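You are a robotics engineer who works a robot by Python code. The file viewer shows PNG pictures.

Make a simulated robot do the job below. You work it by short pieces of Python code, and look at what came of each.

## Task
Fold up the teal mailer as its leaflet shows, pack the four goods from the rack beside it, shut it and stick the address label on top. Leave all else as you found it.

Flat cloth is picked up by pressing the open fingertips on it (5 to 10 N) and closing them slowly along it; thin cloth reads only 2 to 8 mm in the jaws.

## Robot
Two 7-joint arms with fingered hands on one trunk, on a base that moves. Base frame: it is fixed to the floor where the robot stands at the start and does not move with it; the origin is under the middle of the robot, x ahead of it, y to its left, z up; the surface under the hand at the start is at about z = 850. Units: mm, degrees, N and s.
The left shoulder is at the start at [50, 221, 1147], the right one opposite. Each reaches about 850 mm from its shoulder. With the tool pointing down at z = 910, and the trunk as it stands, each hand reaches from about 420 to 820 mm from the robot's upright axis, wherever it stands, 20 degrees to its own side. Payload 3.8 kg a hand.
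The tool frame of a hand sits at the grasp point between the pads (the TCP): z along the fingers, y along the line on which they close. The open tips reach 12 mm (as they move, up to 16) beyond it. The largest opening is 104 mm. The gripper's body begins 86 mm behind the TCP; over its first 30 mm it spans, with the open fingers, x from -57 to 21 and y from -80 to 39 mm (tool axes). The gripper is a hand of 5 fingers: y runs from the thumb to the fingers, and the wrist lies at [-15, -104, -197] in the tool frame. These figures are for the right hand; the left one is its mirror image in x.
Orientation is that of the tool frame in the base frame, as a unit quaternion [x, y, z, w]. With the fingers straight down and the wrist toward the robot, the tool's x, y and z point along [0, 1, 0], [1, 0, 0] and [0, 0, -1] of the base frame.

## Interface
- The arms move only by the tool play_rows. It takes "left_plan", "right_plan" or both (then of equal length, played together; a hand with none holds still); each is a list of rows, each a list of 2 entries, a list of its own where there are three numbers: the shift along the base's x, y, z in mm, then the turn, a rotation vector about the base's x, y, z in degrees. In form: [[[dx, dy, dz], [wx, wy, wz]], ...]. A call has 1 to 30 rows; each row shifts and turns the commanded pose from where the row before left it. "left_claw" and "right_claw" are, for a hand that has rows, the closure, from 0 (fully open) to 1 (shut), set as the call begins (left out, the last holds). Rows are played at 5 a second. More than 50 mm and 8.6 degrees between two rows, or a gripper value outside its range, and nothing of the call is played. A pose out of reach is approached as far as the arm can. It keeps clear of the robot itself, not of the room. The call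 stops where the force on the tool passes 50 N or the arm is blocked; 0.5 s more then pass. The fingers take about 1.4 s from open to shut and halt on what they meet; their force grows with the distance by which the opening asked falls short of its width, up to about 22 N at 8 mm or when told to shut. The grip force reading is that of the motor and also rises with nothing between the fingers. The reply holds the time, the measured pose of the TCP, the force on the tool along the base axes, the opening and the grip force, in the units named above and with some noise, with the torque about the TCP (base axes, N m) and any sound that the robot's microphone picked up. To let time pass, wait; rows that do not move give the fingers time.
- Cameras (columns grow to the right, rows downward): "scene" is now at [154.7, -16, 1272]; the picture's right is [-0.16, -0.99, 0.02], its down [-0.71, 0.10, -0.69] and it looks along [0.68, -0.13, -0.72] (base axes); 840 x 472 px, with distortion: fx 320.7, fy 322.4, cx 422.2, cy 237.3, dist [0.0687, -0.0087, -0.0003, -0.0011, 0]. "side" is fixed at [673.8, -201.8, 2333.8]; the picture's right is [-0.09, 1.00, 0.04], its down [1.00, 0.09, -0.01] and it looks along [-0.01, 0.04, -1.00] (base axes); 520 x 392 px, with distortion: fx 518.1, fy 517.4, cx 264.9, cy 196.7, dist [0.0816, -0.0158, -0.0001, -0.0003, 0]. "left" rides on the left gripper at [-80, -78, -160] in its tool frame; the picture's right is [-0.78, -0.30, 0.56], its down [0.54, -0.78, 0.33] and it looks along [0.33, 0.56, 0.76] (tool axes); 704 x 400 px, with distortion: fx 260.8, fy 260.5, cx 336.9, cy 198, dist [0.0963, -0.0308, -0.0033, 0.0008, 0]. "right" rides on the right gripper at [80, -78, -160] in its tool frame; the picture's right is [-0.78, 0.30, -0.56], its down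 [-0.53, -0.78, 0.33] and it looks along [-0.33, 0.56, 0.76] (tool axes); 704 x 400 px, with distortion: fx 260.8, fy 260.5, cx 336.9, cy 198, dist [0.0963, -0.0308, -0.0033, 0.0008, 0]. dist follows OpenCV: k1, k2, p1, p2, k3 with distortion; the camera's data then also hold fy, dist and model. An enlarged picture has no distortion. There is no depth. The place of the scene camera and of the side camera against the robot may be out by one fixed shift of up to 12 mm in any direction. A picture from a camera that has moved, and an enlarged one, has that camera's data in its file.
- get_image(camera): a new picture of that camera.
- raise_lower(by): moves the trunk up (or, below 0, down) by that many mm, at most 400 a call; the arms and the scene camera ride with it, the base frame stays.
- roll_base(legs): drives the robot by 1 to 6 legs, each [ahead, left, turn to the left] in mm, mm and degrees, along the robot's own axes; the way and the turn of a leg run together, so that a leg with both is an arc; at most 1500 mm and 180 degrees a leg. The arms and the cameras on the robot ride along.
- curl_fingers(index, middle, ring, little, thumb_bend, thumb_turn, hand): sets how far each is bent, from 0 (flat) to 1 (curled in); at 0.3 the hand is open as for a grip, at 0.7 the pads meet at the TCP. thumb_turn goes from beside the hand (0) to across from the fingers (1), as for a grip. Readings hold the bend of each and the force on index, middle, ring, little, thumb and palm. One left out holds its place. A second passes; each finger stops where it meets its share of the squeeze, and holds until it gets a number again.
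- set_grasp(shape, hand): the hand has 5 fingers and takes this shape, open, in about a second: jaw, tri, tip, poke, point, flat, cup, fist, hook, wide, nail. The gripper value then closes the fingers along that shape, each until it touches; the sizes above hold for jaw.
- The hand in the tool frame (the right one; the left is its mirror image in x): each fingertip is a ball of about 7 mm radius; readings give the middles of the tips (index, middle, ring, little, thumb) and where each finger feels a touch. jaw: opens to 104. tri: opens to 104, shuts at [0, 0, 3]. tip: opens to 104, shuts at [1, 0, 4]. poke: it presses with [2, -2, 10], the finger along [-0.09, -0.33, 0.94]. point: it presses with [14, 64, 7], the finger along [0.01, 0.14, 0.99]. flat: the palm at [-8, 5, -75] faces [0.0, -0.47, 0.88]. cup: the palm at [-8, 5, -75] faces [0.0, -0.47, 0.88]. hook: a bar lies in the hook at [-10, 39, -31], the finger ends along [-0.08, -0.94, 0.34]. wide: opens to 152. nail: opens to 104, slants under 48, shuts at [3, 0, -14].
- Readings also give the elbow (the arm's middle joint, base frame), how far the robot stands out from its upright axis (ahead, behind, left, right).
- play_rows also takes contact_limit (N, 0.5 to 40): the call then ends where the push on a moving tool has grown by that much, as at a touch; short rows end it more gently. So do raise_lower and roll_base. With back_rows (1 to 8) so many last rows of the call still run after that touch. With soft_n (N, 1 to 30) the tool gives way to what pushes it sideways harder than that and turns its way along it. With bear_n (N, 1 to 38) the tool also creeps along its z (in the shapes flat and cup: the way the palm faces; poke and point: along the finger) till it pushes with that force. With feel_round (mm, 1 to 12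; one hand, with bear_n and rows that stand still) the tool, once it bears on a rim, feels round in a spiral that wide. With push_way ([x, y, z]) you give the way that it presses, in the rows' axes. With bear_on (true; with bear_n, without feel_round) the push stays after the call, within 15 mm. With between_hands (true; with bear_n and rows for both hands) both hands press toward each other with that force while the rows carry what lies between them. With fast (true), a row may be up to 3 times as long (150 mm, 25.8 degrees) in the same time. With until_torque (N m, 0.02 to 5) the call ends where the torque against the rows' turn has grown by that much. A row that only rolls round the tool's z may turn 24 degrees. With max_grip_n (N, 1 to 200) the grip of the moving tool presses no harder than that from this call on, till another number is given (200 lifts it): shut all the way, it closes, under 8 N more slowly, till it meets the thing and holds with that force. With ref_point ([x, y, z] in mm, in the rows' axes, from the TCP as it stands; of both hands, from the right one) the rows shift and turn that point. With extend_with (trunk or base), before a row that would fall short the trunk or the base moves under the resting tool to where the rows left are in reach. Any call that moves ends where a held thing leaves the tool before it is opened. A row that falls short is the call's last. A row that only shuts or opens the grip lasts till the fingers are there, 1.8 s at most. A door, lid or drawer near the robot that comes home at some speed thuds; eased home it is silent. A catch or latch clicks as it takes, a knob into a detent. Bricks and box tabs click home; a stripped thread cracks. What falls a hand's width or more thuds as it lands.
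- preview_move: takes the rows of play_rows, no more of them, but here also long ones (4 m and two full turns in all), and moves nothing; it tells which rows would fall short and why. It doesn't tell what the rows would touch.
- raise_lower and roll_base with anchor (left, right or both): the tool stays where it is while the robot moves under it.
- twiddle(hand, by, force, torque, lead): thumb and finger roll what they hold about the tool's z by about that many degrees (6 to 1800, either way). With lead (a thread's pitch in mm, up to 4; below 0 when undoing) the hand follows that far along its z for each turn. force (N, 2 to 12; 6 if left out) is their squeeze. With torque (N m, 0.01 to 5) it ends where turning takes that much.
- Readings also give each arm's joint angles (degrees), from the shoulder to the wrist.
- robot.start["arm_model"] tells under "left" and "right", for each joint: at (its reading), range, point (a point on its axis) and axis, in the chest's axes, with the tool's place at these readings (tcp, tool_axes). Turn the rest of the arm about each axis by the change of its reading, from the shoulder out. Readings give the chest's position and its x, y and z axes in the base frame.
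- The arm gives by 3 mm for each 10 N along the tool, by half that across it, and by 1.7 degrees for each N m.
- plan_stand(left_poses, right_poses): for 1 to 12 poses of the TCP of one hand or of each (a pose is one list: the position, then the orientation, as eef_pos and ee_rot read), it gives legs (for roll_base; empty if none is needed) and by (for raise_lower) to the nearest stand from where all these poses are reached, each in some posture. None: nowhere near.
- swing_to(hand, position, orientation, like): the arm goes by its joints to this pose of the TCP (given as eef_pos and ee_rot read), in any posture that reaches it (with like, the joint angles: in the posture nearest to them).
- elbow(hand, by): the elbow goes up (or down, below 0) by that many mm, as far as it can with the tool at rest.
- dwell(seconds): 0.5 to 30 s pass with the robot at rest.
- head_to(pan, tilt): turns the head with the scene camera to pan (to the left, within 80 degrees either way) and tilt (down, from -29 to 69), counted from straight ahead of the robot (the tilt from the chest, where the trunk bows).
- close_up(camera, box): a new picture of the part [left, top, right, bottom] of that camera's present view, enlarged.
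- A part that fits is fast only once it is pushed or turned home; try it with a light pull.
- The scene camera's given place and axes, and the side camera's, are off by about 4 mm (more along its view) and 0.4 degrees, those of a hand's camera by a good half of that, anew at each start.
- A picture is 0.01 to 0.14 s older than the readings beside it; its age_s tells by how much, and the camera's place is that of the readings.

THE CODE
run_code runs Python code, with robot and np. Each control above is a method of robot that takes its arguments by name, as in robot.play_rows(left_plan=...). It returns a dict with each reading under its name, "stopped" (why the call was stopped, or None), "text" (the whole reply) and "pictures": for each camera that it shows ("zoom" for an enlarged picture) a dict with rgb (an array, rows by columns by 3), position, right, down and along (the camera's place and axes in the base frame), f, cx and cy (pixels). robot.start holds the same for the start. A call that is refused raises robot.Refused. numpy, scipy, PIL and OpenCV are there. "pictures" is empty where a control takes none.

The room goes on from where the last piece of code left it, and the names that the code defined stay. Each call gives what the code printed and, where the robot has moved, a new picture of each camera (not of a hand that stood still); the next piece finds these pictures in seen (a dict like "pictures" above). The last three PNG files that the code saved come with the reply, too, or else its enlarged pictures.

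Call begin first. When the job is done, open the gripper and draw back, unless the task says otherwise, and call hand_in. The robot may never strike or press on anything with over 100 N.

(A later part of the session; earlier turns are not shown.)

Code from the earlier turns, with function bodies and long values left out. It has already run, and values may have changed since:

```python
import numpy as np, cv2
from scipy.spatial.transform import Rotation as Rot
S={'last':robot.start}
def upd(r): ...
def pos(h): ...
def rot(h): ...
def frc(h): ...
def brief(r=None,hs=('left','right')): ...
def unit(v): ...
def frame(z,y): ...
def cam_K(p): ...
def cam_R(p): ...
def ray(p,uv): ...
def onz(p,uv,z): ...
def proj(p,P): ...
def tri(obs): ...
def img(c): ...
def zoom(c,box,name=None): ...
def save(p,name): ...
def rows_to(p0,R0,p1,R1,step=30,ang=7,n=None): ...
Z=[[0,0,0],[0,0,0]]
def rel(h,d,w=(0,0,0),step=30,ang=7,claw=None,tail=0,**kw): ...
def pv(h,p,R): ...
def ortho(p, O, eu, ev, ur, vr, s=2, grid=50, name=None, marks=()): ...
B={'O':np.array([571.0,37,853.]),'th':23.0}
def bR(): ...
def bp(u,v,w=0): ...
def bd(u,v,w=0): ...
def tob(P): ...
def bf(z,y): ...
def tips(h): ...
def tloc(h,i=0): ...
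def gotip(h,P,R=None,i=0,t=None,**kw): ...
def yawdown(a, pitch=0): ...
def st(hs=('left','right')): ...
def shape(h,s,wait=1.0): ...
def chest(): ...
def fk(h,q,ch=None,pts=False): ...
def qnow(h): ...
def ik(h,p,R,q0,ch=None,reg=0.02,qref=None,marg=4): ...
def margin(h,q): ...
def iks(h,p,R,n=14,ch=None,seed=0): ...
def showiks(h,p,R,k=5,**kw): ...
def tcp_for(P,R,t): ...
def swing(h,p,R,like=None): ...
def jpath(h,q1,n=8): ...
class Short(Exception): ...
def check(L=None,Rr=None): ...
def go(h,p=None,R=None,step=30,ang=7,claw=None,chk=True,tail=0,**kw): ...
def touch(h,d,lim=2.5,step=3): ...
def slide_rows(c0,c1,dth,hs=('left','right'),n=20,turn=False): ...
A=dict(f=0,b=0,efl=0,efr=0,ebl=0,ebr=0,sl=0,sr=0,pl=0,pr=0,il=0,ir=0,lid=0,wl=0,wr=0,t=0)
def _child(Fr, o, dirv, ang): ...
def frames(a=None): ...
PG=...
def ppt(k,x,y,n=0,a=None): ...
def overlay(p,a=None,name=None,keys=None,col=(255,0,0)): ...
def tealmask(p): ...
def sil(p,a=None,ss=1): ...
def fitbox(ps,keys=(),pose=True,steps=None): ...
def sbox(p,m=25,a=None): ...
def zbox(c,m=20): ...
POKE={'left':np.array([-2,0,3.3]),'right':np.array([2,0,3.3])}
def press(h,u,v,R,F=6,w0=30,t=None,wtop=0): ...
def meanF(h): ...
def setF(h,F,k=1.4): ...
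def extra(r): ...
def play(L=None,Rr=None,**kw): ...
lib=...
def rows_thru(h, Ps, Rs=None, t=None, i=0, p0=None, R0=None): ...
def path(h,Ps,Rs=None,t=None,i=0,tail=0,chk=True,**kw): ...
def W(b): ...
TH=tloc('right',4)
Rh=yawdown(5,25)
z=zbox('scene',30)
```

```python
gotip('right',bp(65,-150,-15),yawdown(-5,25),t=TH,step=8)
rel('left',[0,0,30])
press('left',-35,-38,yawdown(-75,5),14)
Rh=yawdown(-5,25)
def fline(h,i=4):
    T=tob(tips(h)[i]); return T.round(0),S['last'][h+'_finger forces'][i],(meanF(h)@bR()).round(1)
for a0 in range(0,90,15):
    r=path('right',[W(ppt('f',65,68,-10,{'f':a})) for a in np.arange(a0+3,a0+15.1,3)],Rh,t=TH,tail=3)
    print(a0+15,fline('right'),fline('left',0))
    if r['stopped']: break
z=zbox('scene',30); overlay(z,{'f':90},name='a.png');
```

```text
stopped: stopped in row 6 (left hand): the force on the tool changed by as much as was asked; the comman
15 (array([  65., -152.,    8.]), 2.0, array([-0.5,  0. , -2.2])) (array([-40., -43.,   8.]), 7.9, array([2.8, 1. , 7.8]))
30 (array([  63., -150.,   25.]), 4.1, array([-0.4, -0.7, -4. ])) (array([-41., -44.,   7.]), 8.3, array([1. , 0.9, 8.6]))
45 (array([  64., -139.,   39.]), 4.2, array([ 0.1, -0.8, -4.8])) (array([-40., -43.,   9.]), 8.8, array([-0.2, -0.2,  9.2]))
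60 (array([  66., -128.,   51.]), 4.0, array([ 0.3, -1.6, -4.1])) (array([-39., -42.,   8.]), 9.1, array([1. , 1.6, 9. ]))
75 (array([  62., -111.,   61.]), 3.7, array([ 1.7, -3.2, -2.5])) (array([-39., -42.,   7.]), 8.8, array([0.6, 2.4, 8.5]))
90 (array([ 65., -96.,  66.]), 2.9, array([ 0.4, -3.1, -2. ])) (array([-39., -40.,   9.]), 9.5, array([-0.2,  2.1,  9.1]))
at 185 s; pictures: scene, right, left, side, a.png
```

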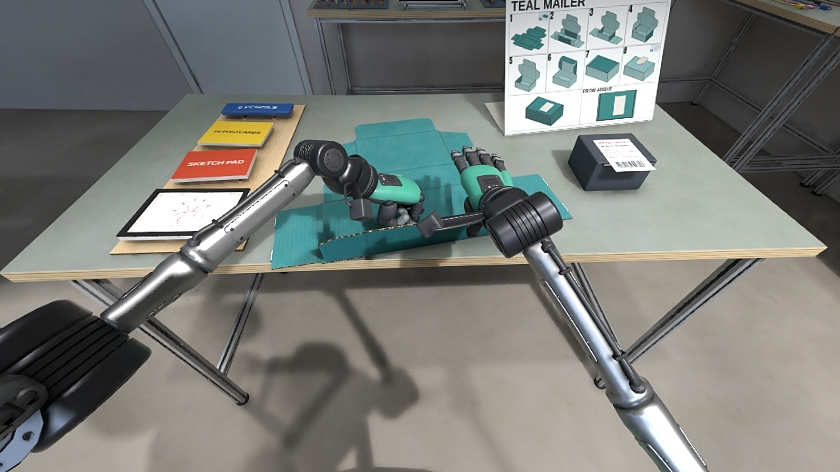

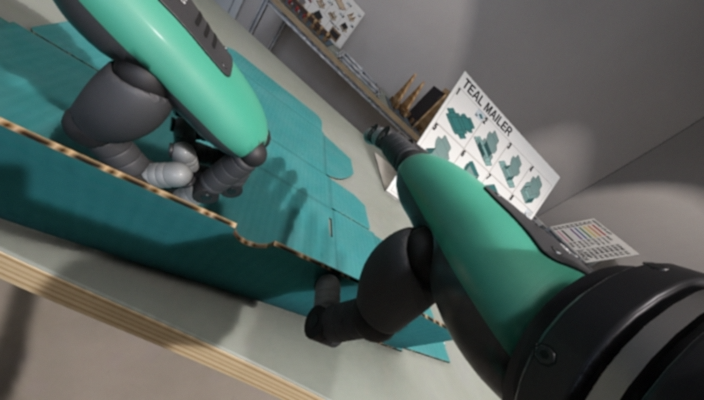

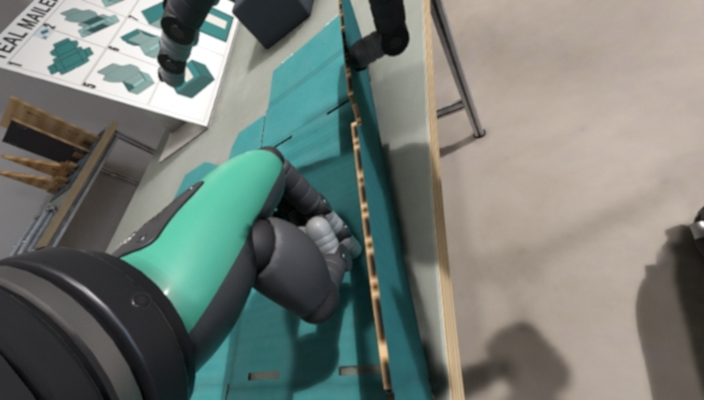

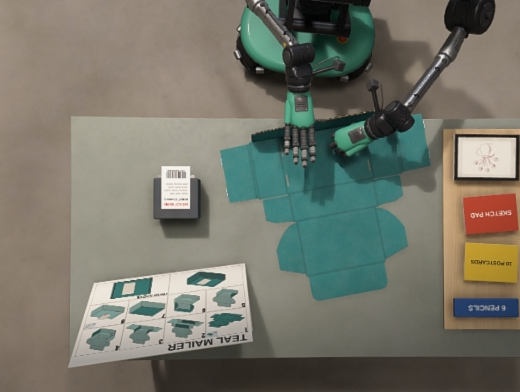

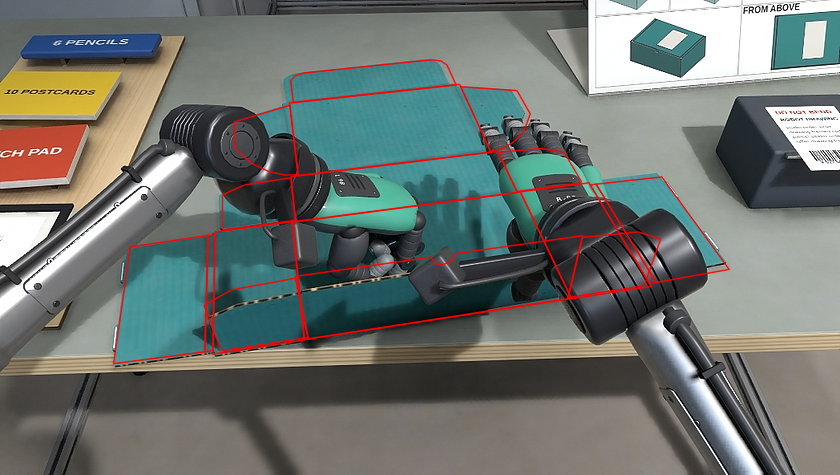

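```python
for a0 in range(90,30,-10):
    r=path('right',[W(ppt('f',65,68,-10,{'f':a})) for a in (a0-5,a0-10)],Rh,t=TH,tail=3)
    print(a0-10,fline('right'),fline('left',0))
A['f']=55
z=zbox('scene',30); fitbox([z,zbox('side')],['f']); overlay(z,name='a.png');
```

```text
80 (array([  64., -104.,   66.]), 1.8, array([ 0.4, -1.6, -0.9])) (array([-40., -41.,   9.]), 8.8, array([-0. ,  2. ,  9.3]))
70 (array([  64., -117.,   61.]), 1.0, array([ 0.3, -0.8, -0.7])) (array([-39., -41.,   9.]), 8.9, array([1.5, 2.9, 8.5]))
60 (array([  66., -127.,   55.]), 0.4, array([-0.5, -0.4, -0.7])) (array([-40., -41.,   9.]), 8.7, array([1.1, 2.8, 8.4]))
50 (array([  63., -134.,   46.]), 0.1, array([-0.2, -0.1, -0.1])) (array([-40., -41.,   9.]), 8.8, array([1.2, 2.4, 8.8]))
40 (array([  64., -143.,   36.]), 0.0, array([-0.3, -0.3,  0.3])) (array([-40., -42.,   9.]), 8.0, array([2.4, 2.6, 8.3]))
30 (array([  63., -147.,   27.]), 0.1, array([-0.4, -0.1,  0. ])) (array([-40., -42.,   9.]), 8.0, array([2.5, 2.8, 8.2]))
fit [527.5  27.9 853. ] 15.2 {'f': 50.4} 22364
at 192 s; pictures: scene, right, side, a.png
```

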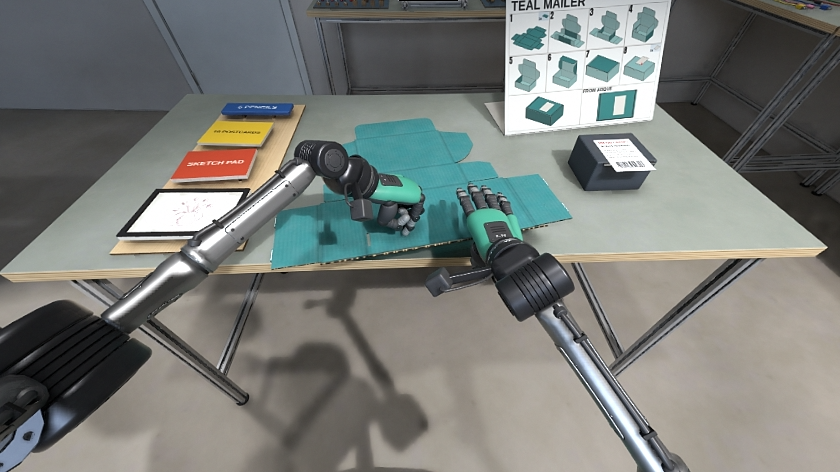

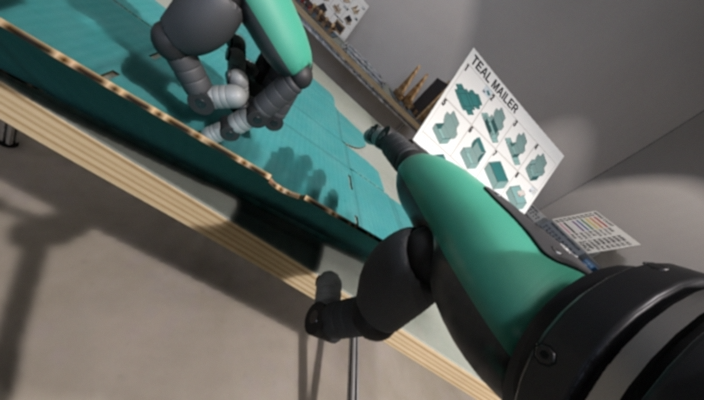

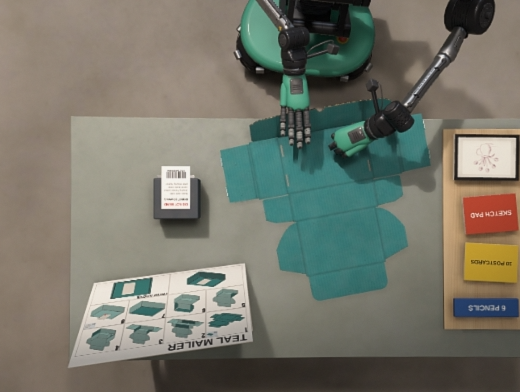

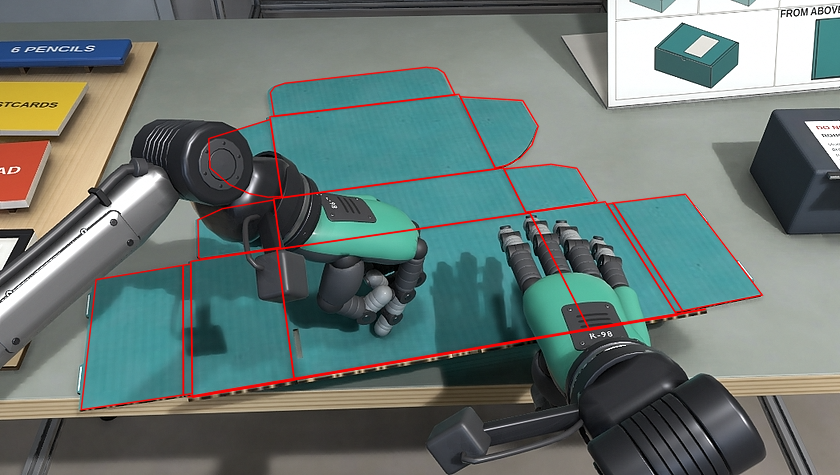

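```python
rel('left',[0,0,30])
press('left',-40,25,yawdown(-75,12),10)
Rh=yawdown(-10,20)
r=path('right',[W(ppt('f',60,68,-10,{'f':a})) for a in np.arange(35,91,5)],Rh,t=TH,tail=3); print(90,fline('right'),fline('left',0))
for a0 in range(90,135,15):
    r=path('right',[W(ppt('f',60,68,-10,{'f':a})) for a in np.arange(a0+3,a0+15.1,3)],Rh,t=TH,tail=3)
    print(a0+15,fline('right'),fline('left',0))
    if r['stopped']: break
A['f']=128
z=zbox('scene',30); fitbox([z,zbox('side')],['f']); overlay(z,name='a.png');
for k in range(3):
    upd(robot.dwell(seconds=3)); print(fline('right'))
```

```text
stopped: stopped in row 6 (left hand): the force on the tool changed by as much as was asked; the comman
90 (array([ 61., -94.,  69.]), 3.0, array([ 0.7, -3. , -1.2])) (array([-39.,  25.,   6.]), 9.9, array([-1.9,  1.7,  9.9]))
105 (array([ 59., -76.,  69.]), 2.7, array([ 0.3, -3.4,  0.9])) (array([-46.,  21.,   7.]), 8.2, array([2.2, 2.1, 8.7]))
120 (array([ 60., -61.,  65.]), 3.0, array([ 0.2, -2.7,  1. ])) (array([-45.,  22.,   7.]), 8.3, array([0.6, 1.5, 8.6]))
135 (array([ 60., -41.,  55.]), 4.2, array([-0. , -3.7,  2. ])) (array([-46.,  21.,   7.]), 7.9, array([1.6, 2.2, 8.4]))
fit [529.8  28.1 853. ] 16.3 {'f': 169.0} 21605
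(array([ 59., -45.,  55.]), 3.1, array([ 0.1, -2.7,  2. ]))
(array([ 59., -44.,  55.]), 2.9, array([ 0.1, -2.1,  2.2]))
(array([ 59., -44.,  55.]), 2.6, array([-0.2, -2. ,  2.1]))
at 217 s; pictures: scene, right, left, side, a.png
```

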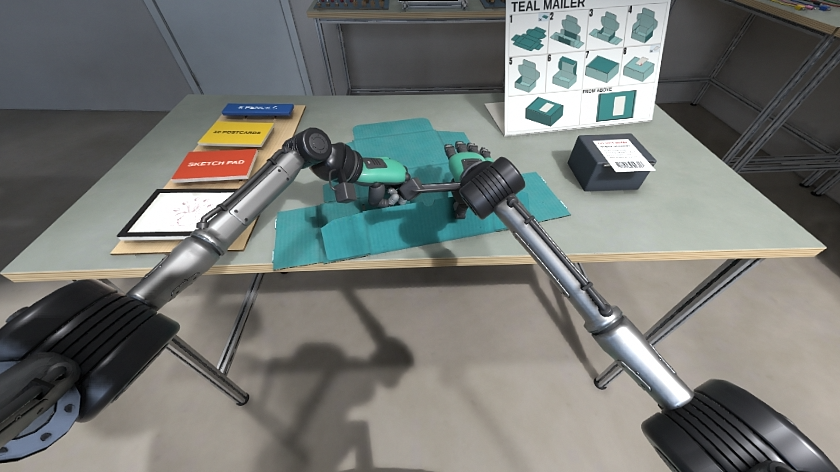

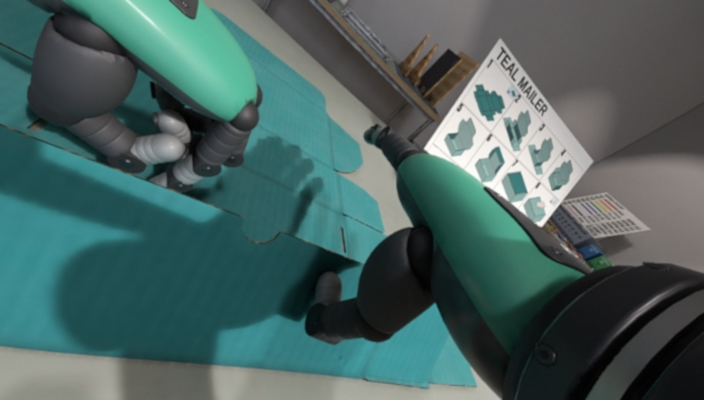

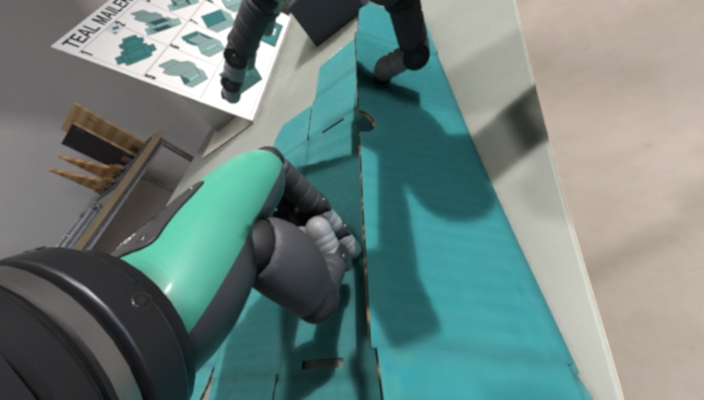

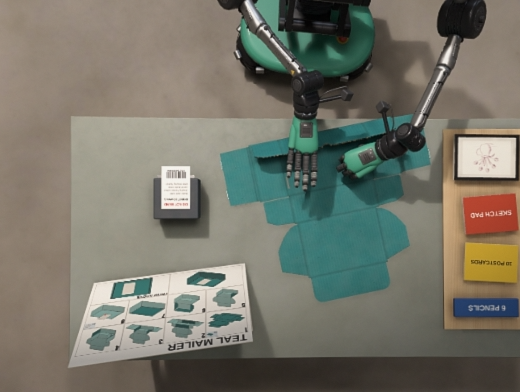

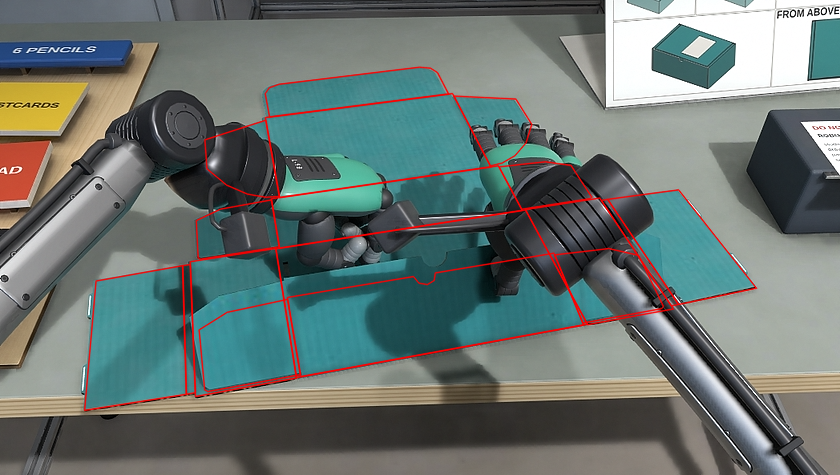

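```python
for a0 in range(130,70,-10):
    r=path('right',[W(ppt('f',60,68,-10,{'f':a})) for a in (a0-5,a0-10)],Rh,t=TH,tail=3)
    print(a0-10,fline('right'))
gotip('right',bp(150,-150,130),Rh,t=TH)
A['f']=90
z=zbox('scene',30); fitbox([z,zbox('side')],['f']); overlay(z,name='a.png');
upd(robot.dwell(seconds=15))
z=zbox('scene',30); fitbox([z,zbox('side')],['f']); 
```

```text
120 (array([ 59., -56.,  64.]), 1.3, array([-0.2, -1.1,  0.3]))
110 (array([ 59., -68.,  66.]), 0.4, array([ 0.1, -0.4,  0.5]))
100 (array([ 59., -82.,  69.]), 0.0, array([0.4, 0.1, 0.2]))
90 (array([ 60., -93.,  68.]), 0.0, array([-0.1, -0.2,  0.2]))
80 (array([  61., -103.,   67.]), 0.0, array([-0. , -0.1,  0.1]))
70 (array([  60., -116.,   61.]), 0.0, array([-0.2,  0. ,  0.1]))
fit [530.2  28.6 853. ] 16.5 {'f': 96.0} 21443
fit [530.   28.4 853. ] 16.4 {'f': 96.1} 21349
at 241 s; pictures: scene, right, side, a.png
```

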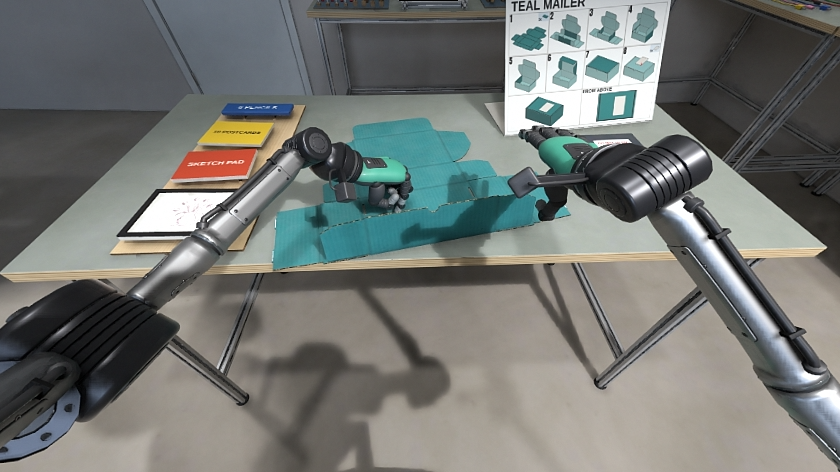

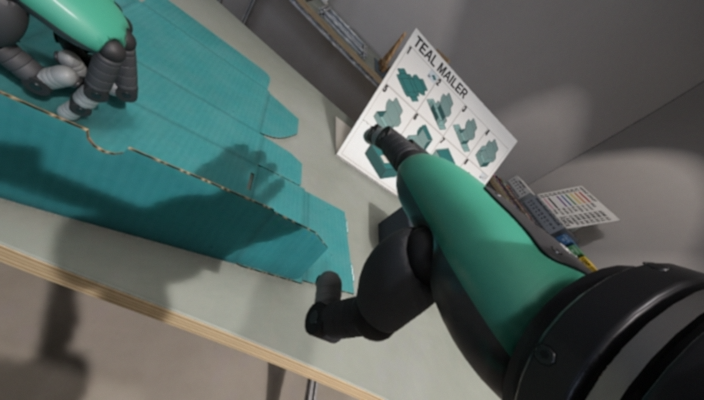

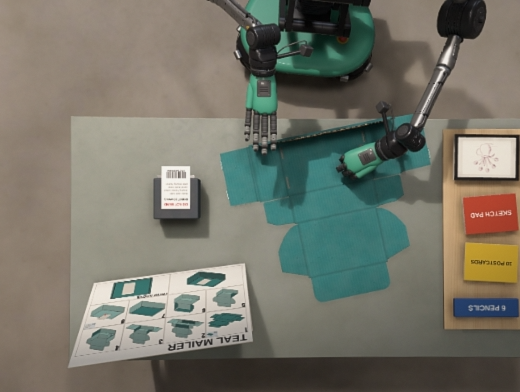

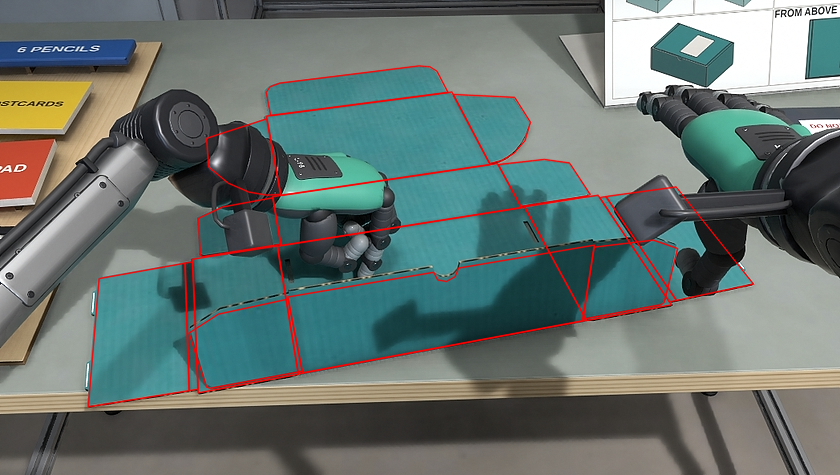

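```python
lib=r'''
MCP=np.array([[8,30,-79],[-11,33,-82],[-28,30,-85],[-45,24,-92.]])
LEN=np.array([[46,27,15],[49,29,15],[47,28,15],[38,24,14.]])
def finger_pts(k,tip):
    m=MCP[k]; l=LEN[k]; d=np.array([tip[1]-m[1],tip[2]-m[2]]); D=np.linalg.norm(d)
    best=None
    for a in np.radians(np.arange(0,111,2.)):
        ang=np.array([0,-a,-a*1.8]); v=np.c_[np.sin(ang),np.cos(ang)]*l[:,None]; e=abs(np.linalg.norm(v.sum(0))-D)
        if best is None or e<best[0]: best=(e,ang,v.sum(0))
    ang=best[1]+np.arctan2(d[0],d[1])-np.arctan2(best[2][0],best[2][1])
    c=np.cumsum(np.c_[np.sin(ang),np.cos(ang)]*l[:,None],0); s=np.cumsum(l)/l.sum()
    P=[m]+[np.array([m[0]+(tip[0]-m[0])*s[i],m[1]+c[i,0],m[2]+c[i,1]]) for i in range(2)]+[np.array(tip,float)]
    return P
def chain(P,rs,name,out,ds=7):
    for i in range(len(P)-1):
        a,b=np.array(P[i],float),np.array(P[i+1],float); n=max(2,int(np.linalg.norm(b-a)/ds)+1)
        for s in np.linspace(0,1,n): out.append((a+(b-a)*s,rs[i]+(rs[i+1]-rs[i])*s,name))
def thumb_pts(tip):
    tip=np.array(tip,float); b=np.array([2,-24,-84.])
    tab=[([0,-60,2],[0,-40,-48],[0,-53,-16]),([0,-18,3],[0,-35,-47],[0,-28,-15]),([0,-8,3],[0,-33,-47],[0,-21,-14]),([17,31,-27],[8,-20,-45],[13,8,-21]),([6,-3,-41],[2,-42,-50],[4,-20,-24]),([0,-28,-14],[0,-48,-50],[0,-52,-16]),([108,-45,-89],[45,-35,-88],[84,-41,-89]),([0,-85,-12],[0,-50,-55],[0,-72,-28])]
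    w=np.array([1/(np.linalg.norm(tip-np.array(t[0]))+1)**2 for t in tab]); w/=w.sum()
    return [b,sum(wi*np.array(t[1]) for wi,t in zip(w,tab)),sum(wi*np.array(t[2]) for wi,t in zip(w,tab)),tip]
TIPS={'jaw':[[6,59,3],[-11,59,4],[-28,60,0],[-43,57,-19],[0,-60,2]],'shut':[[6,7,4],[-11,7,4],[-27,8,0],[-42,10,-12],[0,-8,3]],
'point':[[14,63,0.5],[-9,-7,-58],[-25,-9,-61],[-37,-10,-67],[17,31,-27]],'poke':[[2,0,3],[-9,-4,-47],[-24.5,-7,-54],[-37,-9,-62],[6,-3,-41]],
'hook':[[11.7,96,-23],[-10.4,102,-15],[-32,91,-19],[-52,72,-33],[0.3,-28,-14]]}
def jawtips(c): return (np.array(TIPS['jaw'])*(1-c)+np.array(TIPS['shut'])*c)
def hand_model(h,T=None):
    if T is None:
        T=np.array(S['last'][h+'_fingertips'],float)
        if h=='left': T=T*[-1,1,1]
    elif isinstance(T,str): T=np.array(TIPS[T],float)
    out=[]
    for k,n in enumerate(('index','middle','ring','little')): chain(finger_pts(k,T[k]),[10,9,8,7],n,out)
    chain(thumb_pts(T[4]),[17,11,8.5,7.5],'thumb',out)
    for x in (-40,-18,4): chain([[x,-45,-117],[x,18,-87]],[20,17],'palm',out,12)
    chain([[-15,-62,-141],[-15,-104,-197]],[40,44],'wrist',out,20)
    chain([[20,-85,-172],[86,-88,-174]],[10,10],'camera',out,12); out.append((np.array([86,-88,-174.]),25,'camera'))
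    C=np.array([o[0] for o in out]); 
    if h=='left': C=C*[-1,1,1]
    return C,np.array([o[1] for o in out]),np.array([o[2] for o in out])
def poly_dist(X,pg):
    pg=np.array(pg,float); d=np.full(len(X),1e9); ins=np.zeros(len(X),bool)
    for i in range(len(pg)):
        a,b=pg[i],pg[(i+1)%len(pg)]; e=b-a; t=np.clip(((X-a)@e)/(e@e),0,1); d=np.minimum(d,np.linalg.norm(X-a-t[:,None]*e,axis=1))
        if e[1]!=0: ins^=((a[1]>X[:,1])!=(b[1]>X[:,1]))&(X[:,0]<a[0]+(X[:,1]-a[1])*e[0]/e[1])
    return np.where(ins,0,d)
def obox(Wp,c,th,half):
    t=np.radians(th); R=np.array([[np.cos(t),-np.sin(t),0],[np.sin(t),np.cos(t),0],[0,0,1]])
    q=np.abs((Wp-np.array(c))@R)-np.array(half); return np.linalg.norm(np.maximum(q,0),axis=1)+np.minimum(q.max(1),0)
OBS={'table':([760,65,835],4.8,[350,750,15]),'rack':([690,480,875],4.8,[290,95,25]),'dispenser':([672,-392,882],4.8,[66,68,32]),'leaflet':([990,-395,1000],11,[100,235,150])}
def spheres(h,p,R,model=None,q=None):
    C,r,n=model or hand_model(h); Wp=np.array(p)+R.apply(C)
    if q is not None:
        P=fk(h,q,pts=True)[2]; o=[]; chain([P[5],P[4],P[3]],[30,36,58],'forearm',o,25)
        Wp=np.vstack([Wp,[x[0] for x in o]]); r=np.r_[r,[x[1] for x in o]]; n=np.r_[n,[x[2] for x in o]]
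    return Wp,r,n
def clear(h,p,R,a=None,model=None,q=None,lim=10,other=True,skip=()):
    Wp,r,n=spheres(h,p,R,model,q); X=tob(Wp); F=frames(a); res=[]
    def add(k,d):
        for nm in set(n):
            m=d[n==nm].min()
            if m<lim and (nm,k) not in skip: res.append((round(float(m),1),str(nm),k))
    for k,pg in PG.items():
        O,e1,e2,nn=F[k]; Y=X-O; dn=np.maximum(np.abs(Y@nn+1.5)-1.5,0)
        add(k,np.hypot(poly_dist(np.c_[Y@e1,Y@e2],pg),dn)-r)
    for k,(c,th,hf) in OBS.items(): add(k,obox(Wp,c,th,hf)-r)
    if other:
        o='left' if h=='right' else 'right'
        W2,r2,n2=spheres(o,pos(o),rot(o),None,qnow(o)) if other is True else other
        add('OTHER',(np.linalg.norm(Wp[:,None]-W2[None],axis=2)-r2[None]).min(1)-r)
    return sorted(res)
def drawhand(im,p,Wp,r):
    uv=proj(p,Wp); d=(Wp-np.array(p['position']))@np.array(p['along'])
    for (x,y),ri,di in zip(uv,r,d):
        if di>30 and abs(x)<5000 and abs(y)<5000: cv2.circle(im,(int(x),int(y)),int(ri*p['f']/di),(255,255,0),1)
    return im
'''
open('lib10.py','w').write(lib); exec(lib)
A['f']=99
rel('left',[0,0,50]); gotip('left',bp(-130,-30,150),yawdown(-25,0),t=POKE['left'])
shape('left','jaw',0); shape('right','jaw',1.5)
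go('left',bp(-125,-95,130),yawdown(-15,0)); go('right',bp(135,-95,130),yawdown(5,0))
for h,u in (('left',-125),('right',135)):
    print(h,clear(h,bp(u,-95,55),rot(h),lim=25))
z=zbox('scene',60); fitbox([z,zbox('side')],[]); im=overlay(z)
for h in ('left','right'): drawhand(im,z,*spheres(h,pos(h),rot(h),None,qnow(h))[:2])
save(im,'a.png'); st()
```

```text
left [(15.4, 'index', 'f'), (21.6, 'index', 'efl'), (22.8, 'ring', 'efl')]
right [(18.6, 'index', 'f'), (19.3, 'index', 'efr'), (22.9, 'ring', 'efr'), (24.6, 'little', 'efr')]
fit [530.9  26.1 853. ] 16.4 {} 10021
left idx [-105.2  -37.7  128. ] thumb [-140.  -151.1  128.3] F(uvw) [0.6 0.6 0.3] ff [0.1, 0.1, 0.0, 0.0, 0.0, 0.1] w 103.8 elb [ 139.  377. 1028.] q [50, 36, -41, 120, 31, -100, 51]
right idx [122.  -36.3 128.7] thumb [ 136.9 -153.2  130.4] F(uvw) [-0.8 -0.2 -0.8] ff [0.0, 0.0, 0.0, 0.0, 0.0, 0.0] w 98.8 elb [ 150. -337. 1013.] q [48, 26, -29, 102, 37, -89, 14]
at 251 s; pictures: scene, right, left, side, a.png
```

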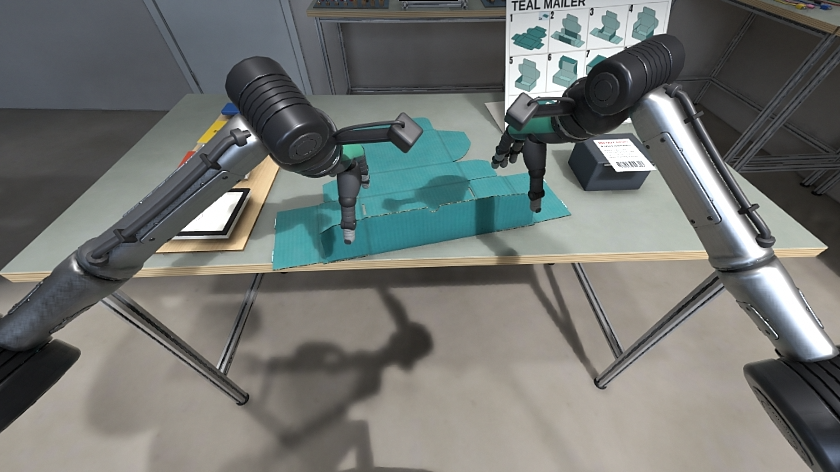

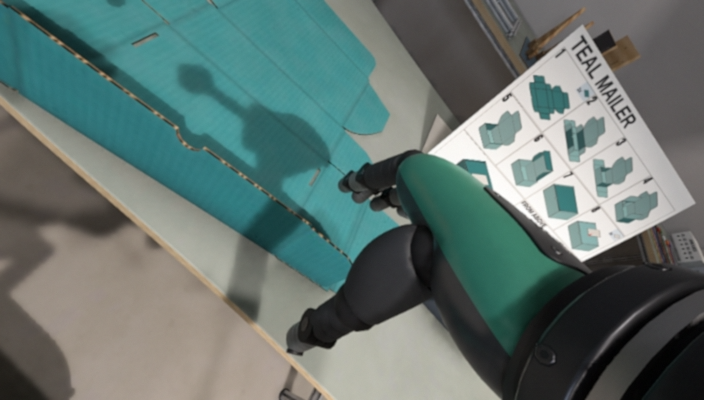

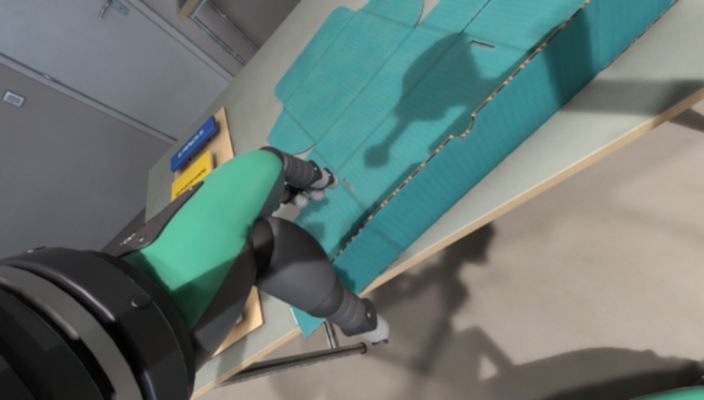

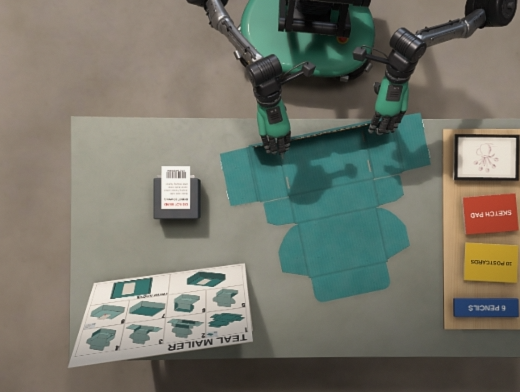

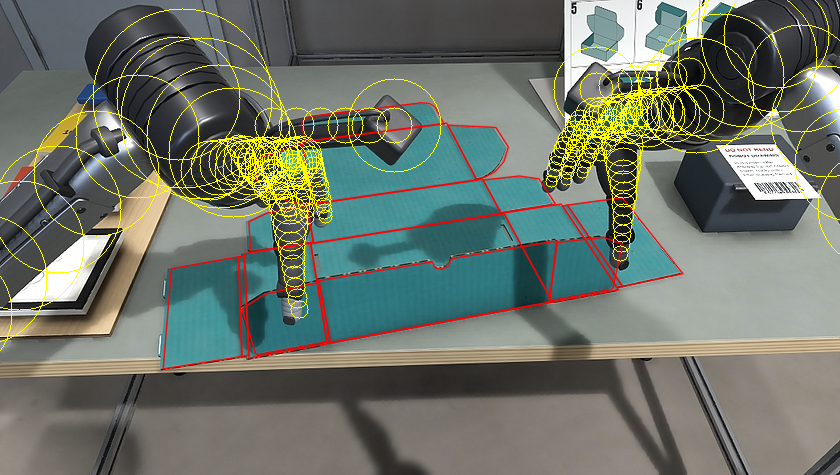

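```python
go('left',bp(-125,-100,62),yawdown(-10,12)); go('right',bp(135,-100,62),yawdown(5,12))
st()
B0={'O':B['O'].copy(),'th':B['th']}
B['O']=np.array([455,36,853.]);B['th']=4.7
PL=bp(-108,-56,72);PR=bp(122,-56,72)
rl=rows_to(pos('left'),rot('left'),tcp_for(PL,yawdown(-8,14),tloc('left')),yawdown(-8,14),n=24)
rr=rows_to(pos('right'),rot('right'),tcp_for(PR,yawdown(8,14),tloc('right')),yawdown(8,14),n=24)
check(rl,rr); play(rl,rr); st()
z=zbox('scene',40); fitbox([z,zbox('side',40)],[]); im=overlay(z,name='a.png')
```

```text
left idx [-110.2  -43.    73. ] thumb [-135.  -156.4   48.6] F(uvw) [-0.4  0.6  0.8] ff [0.0, 0.0, 0.0, 0.0, 0.0, 0.0] w 103.8 elb [ 93. 392. 998.] q [38, 40, -50, 125, 8, -88, 63]
right idx [122.8 -42.3  69.7] thumb [ 137.4 -157.    46.9] F(uvw) [0.8 0.3 0.6] ff [0.0, 0.0, 0.1, 0.0, 0.0, 0.0] w 98.8 elb [  85. -361.  970.] q [31, 31, -27, 109, 30, -67, 14]
left idx [-107.9  -57.2   72. ] thumb [-128.5 -170.5   43.6] F(uvw) [0.2 1.  0. ] ff [0.0, 0.0, 0.0, 0.0, 0.1, 0.1] w 103.8 elb [  32.  457. 1038.] q [27, 59, -46, 142, 10, -77, 65]
right idx [124.  -61.7  70.3] thumb [ 142.7 -167.4   47.1] F(uvw) [-0.4 -0.1  0.2] ff [1.4, 0.1, 0.0, 0.0, 0.1, 0.1] w 96.1 elb [   6. -367.  943.] q [12, 33, -28, 135, 9, -76, 32]
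  >> right_touch: [[7.1, 43.0, -7.1], -, -, -, -]
fit [466.5  24.2 853. ] 4.7 {} 14276
at 260 s; pictures: scene, right, left, side, a.png
```

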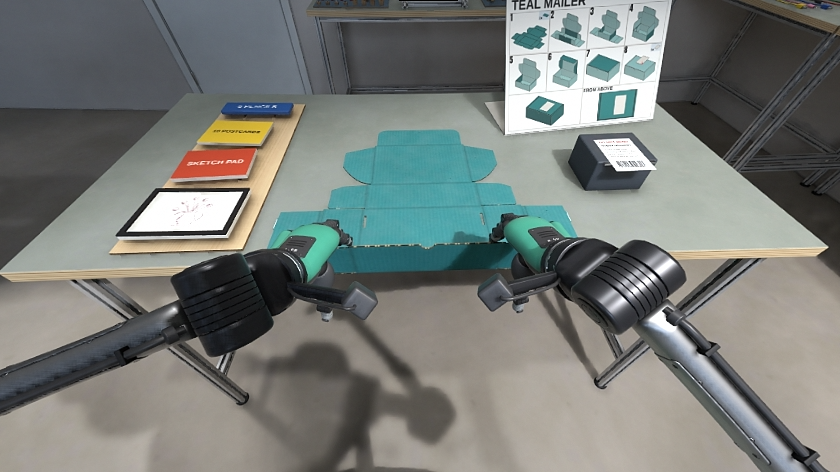

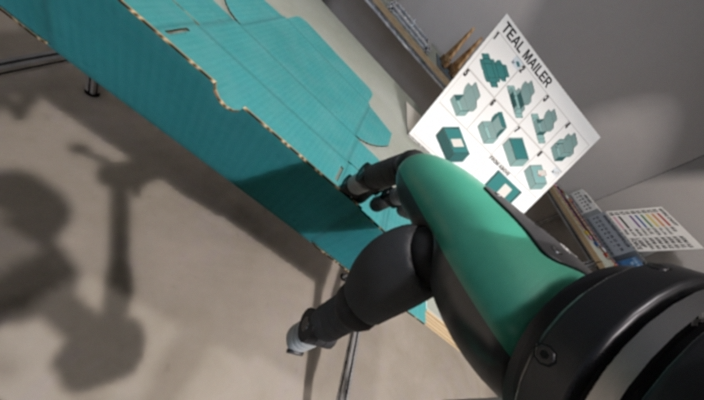

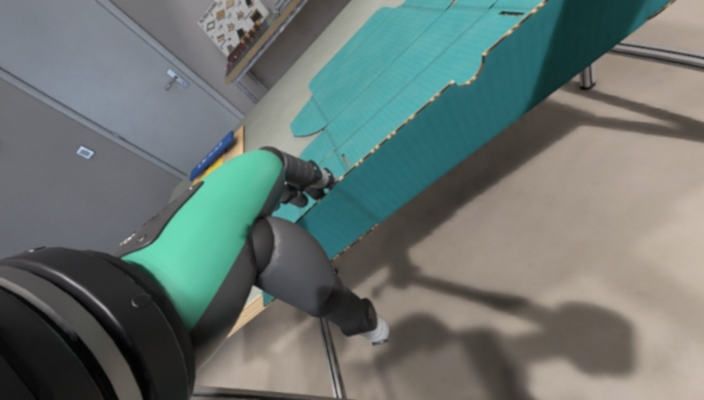

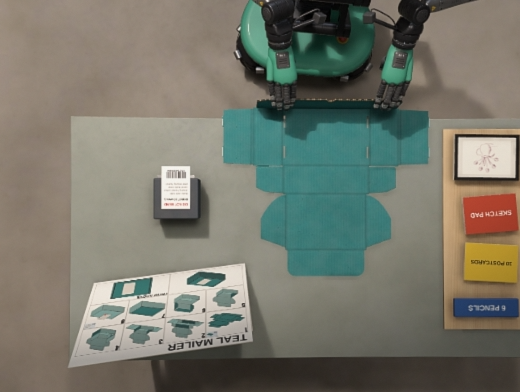

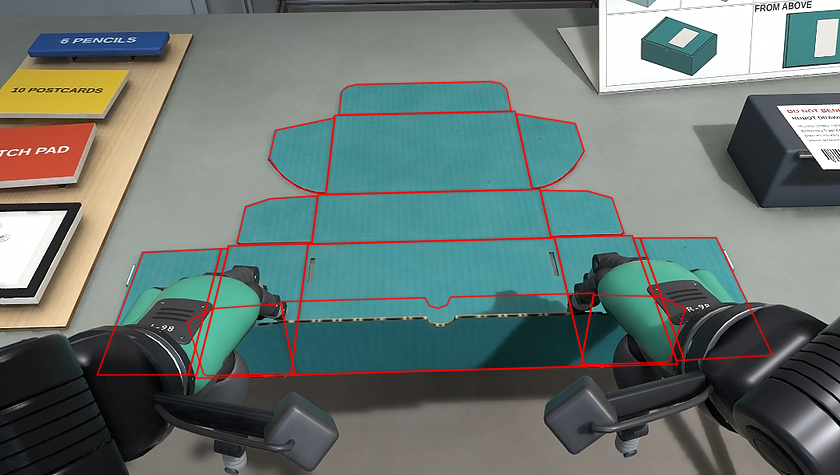

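```python
d=bd(0,-2,0).tolist(); 
rl=[[d,[0,0,0]]]*4+[[bd(0,7,0).tolist(),[0,0,0]]]*4+[[bd(-4,8,14).tolist(),[0,0,0]]]*6
rr=[[d,[0,0,0]]]*4+[[bd(0,7,0).tolist(),[0,0,0]]]*4+[[bd(4,8,14).tolist(),[0,0,0]]]*6
check(rl,rr); play(rl,rr)
go('left',bp(-280,-20,170),yawdown(-40,10)); go('right',bp(280,-20,170),yawdown(40,10))
upd(robot.head_to(pan=3,tilt=46))
z=zbox('scene',40); z2=zbox('side',30); fitbox([z,z2],['f']); im=overlay(z,name='a.png'); overlay(z2,name='b.png')
ortho(z,B['O']+[0,0,-3],bd(1,0),bd(0,1),(-380,380),(-120,100),s=1.2,grid=20,name='c.png'); st()
```

```text
fit [465.5  23.8 853. ] 4.7 {'f': 90.6} 9664
left idx [-237.1   22.   179.4] thumb [-315.7  -64.6  159.2] F(uvw) [ 0.1 -0.1 -0.6] ff [0.0, 0.0, 0.0, 0.0, 0.0, 0.0] w 103.8 elb [  18.  501. 1137.] q [39, 76, -25, 109, 91, -56, -12]
right idx [236.1  20.8 177.2] thumb [316.3 -64.1 155.9] F(uvw) [0.5 0.9 0.4] ff [0.0, 0.1, 0.0, 0.0, 0.0, 0.1] w 96.3 elb [ 105. -410. 1030.] q [42, 41, -9, 97, 71, -83, -25]
at 272 s; pictures: scene, right, left, side, a.png, b.png, c.png
```

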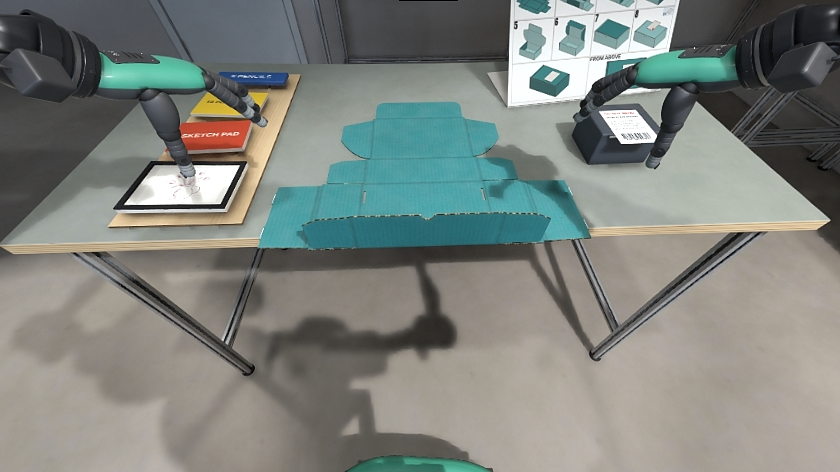

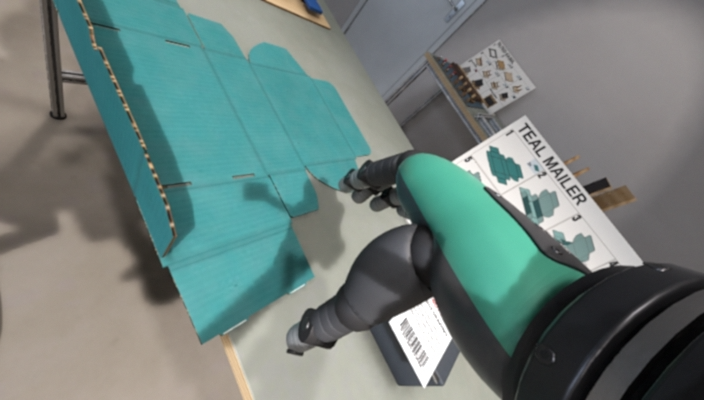

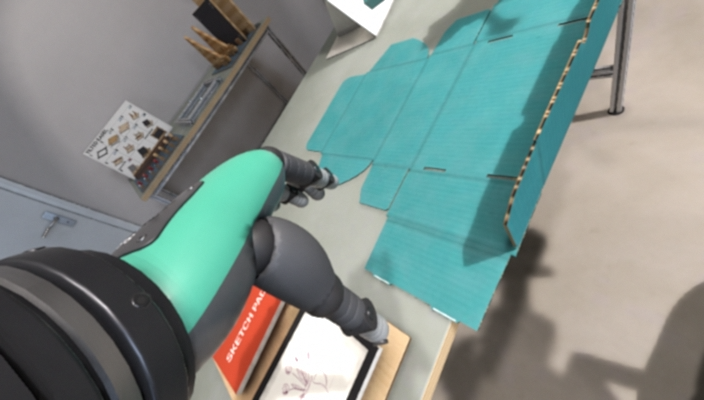

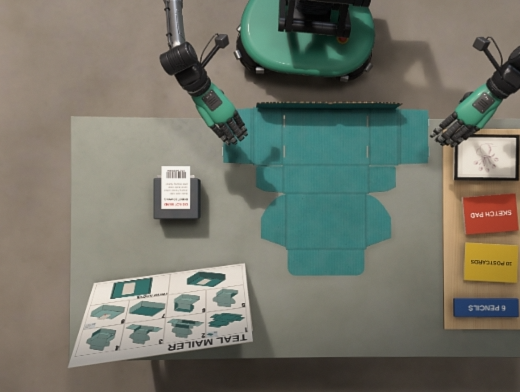

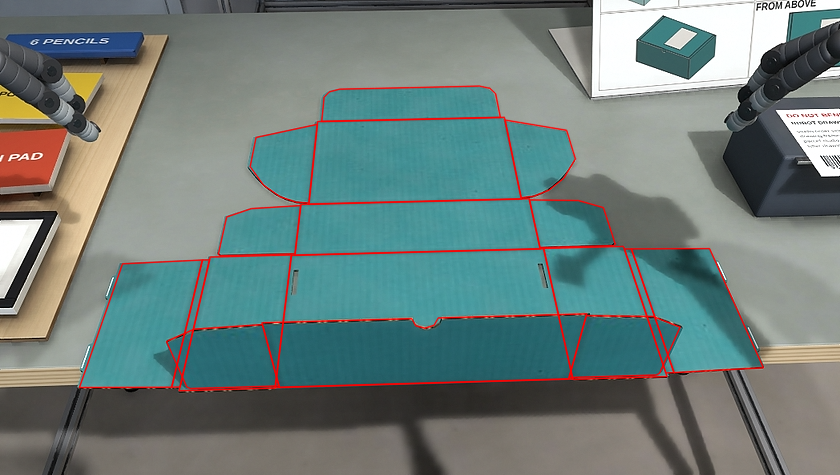

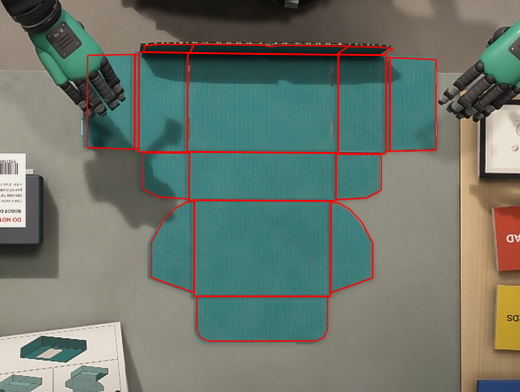

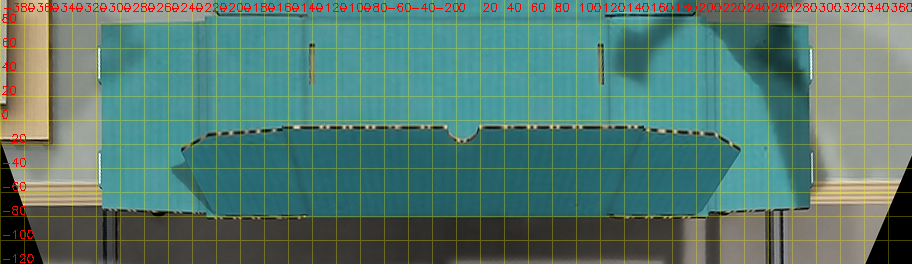

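```python
lib=r'''
def chest_at(x,y,hd,dz=0):
    r=S['last']; bx,by,bh=r['robot x, y, heading']; c,C=chest()
    R0=Rot.from_euler('z',bh,degrees=True).as_matrix(); R1=Rot.from_euler('z',hd,degrees=True).as_matrix()
    loc=R0.T@(c-[bx,by,0]); return R1@loc+[x,y,dz], R1@R0.T@C
def drive(x,y,hd,**kw):
    bx,by,bh=S['last']['robot x, y, heading']; t=np.radians(bh); d=np.array([x-bx,y-by])
    f=d@[np.cos(t),np.sin(t)]; l=d@[-np.sin(t),np.cos(t)]
    legs=[]
    if np.hypot(f,l)>3: legs.append([float(f),float(l),0])
    if abs(hd-bh)>0.7: legs.append([0,0,float(hd-bh)])
    if not legs: return
    r=upd(robot.roll_base(legs=legs,**kw)); print('base',r['robot x, y, heading'],r['stopped'],extra(r)); return r
def mir(h,t): return np.array(t,float)*([-1,1,1] if h=='left' else [1,1,1])
'''
open('lib11.py','w').write(lib); exec(lib)
TL=np.array(TIPS['jaw'],float); TL[4]=[0,-8,3]
ML=hand_model('left',TL)
def lidpose(a,beta=22,pit=6,lag=0,u=-110,l=45):
    O,e1,e2,n=frames({'b':a})['b']; P=O+u*e1+(80+l)*e2-10*n
    O,e1,e2,n=frames({'b':a-lag})['b']
    z=np.cos(np.radians(beta))*e1-np.sin(np.radians(beta))*e2; y=-n
    z2=z*np.cos(np.radians(pit))+y*np.sin(np.radians(pit))*(-1); 
    R=bf(z2,y); return tcp_for(W(P),R,mir('left',TL[0])),R
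for a in (8,30,60,90,105,118):
    p,R=lidpose(a); print(a,tob(p+R.apply([15,-104,-197])).round(),clear('left',p,R,{'b':a},ML,other=False,lim=6))
```

```text
8 [-318.  248.  156.] [(-9.3, 'index', 'wl'), (-8.8, 'ring', 'wl'), (-8.0, 'middle', 'wl'), (-2.9, 'middle', 'table'), (-2.0, 'little', 'table'), (-2.0, 'ring', 'table'), (0.0, 'index', 'lid'), (0.0, 'middle', 'lid'), (3.0, 'little', 'wl'), (3.1, 'index', 'table')]
30 [-318.  178.  207.] [(-9.3, 'index', 'wl'), (-8.8, 'ring', 'wl'), (-8.0, 'middle', 'wl'), (0.0, 'index', 'lid'), (0.0, 'middle', 'lid'), (3.0, 'little', 'wl')]
60 [-318.   62.  227.] [(-9.3, 'index', 'wl'), (-8.8, 'ring', 'wl'), (-8.0, 'middle', 'wl'), (-0.0, 'index', 'lid'), (0.0, 'middle', 'lid'), (3.0, 'little', 'wl')]
90 [-318.  -49.  186.] [(-9.3, 'index', 'wl'), (-8.8, 'ring', 'wl'), (-8.0, 'middle', 'wl'), (0.0, 'index', 'lid'), (0.0, 'middle', 'lid'), (3.0, 'little', 'wl')]
105 [-318.  -93.  146.] [(-9.3, 'index', 'wl'), (-8.8, 'ring', 'wl'), (-8.0, 'middle', 'wl'), (0.0, 'index', 'lid'), (0.0, 'middle', 'lid'), (3.0, 'little', 'wl')]
118 [-318. -121.  103.] [(-9.3, 'index', 'wl'), (-8.8, 'ring', 'wl'), (-8.0, 'middle', 'wl'), (0.0, 'index', 'lid'), (0.0, 'middle', 'lid'), (3.0, 'little', 'wl')]
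at 272 s; pictures: none, as the robot has not moved
```

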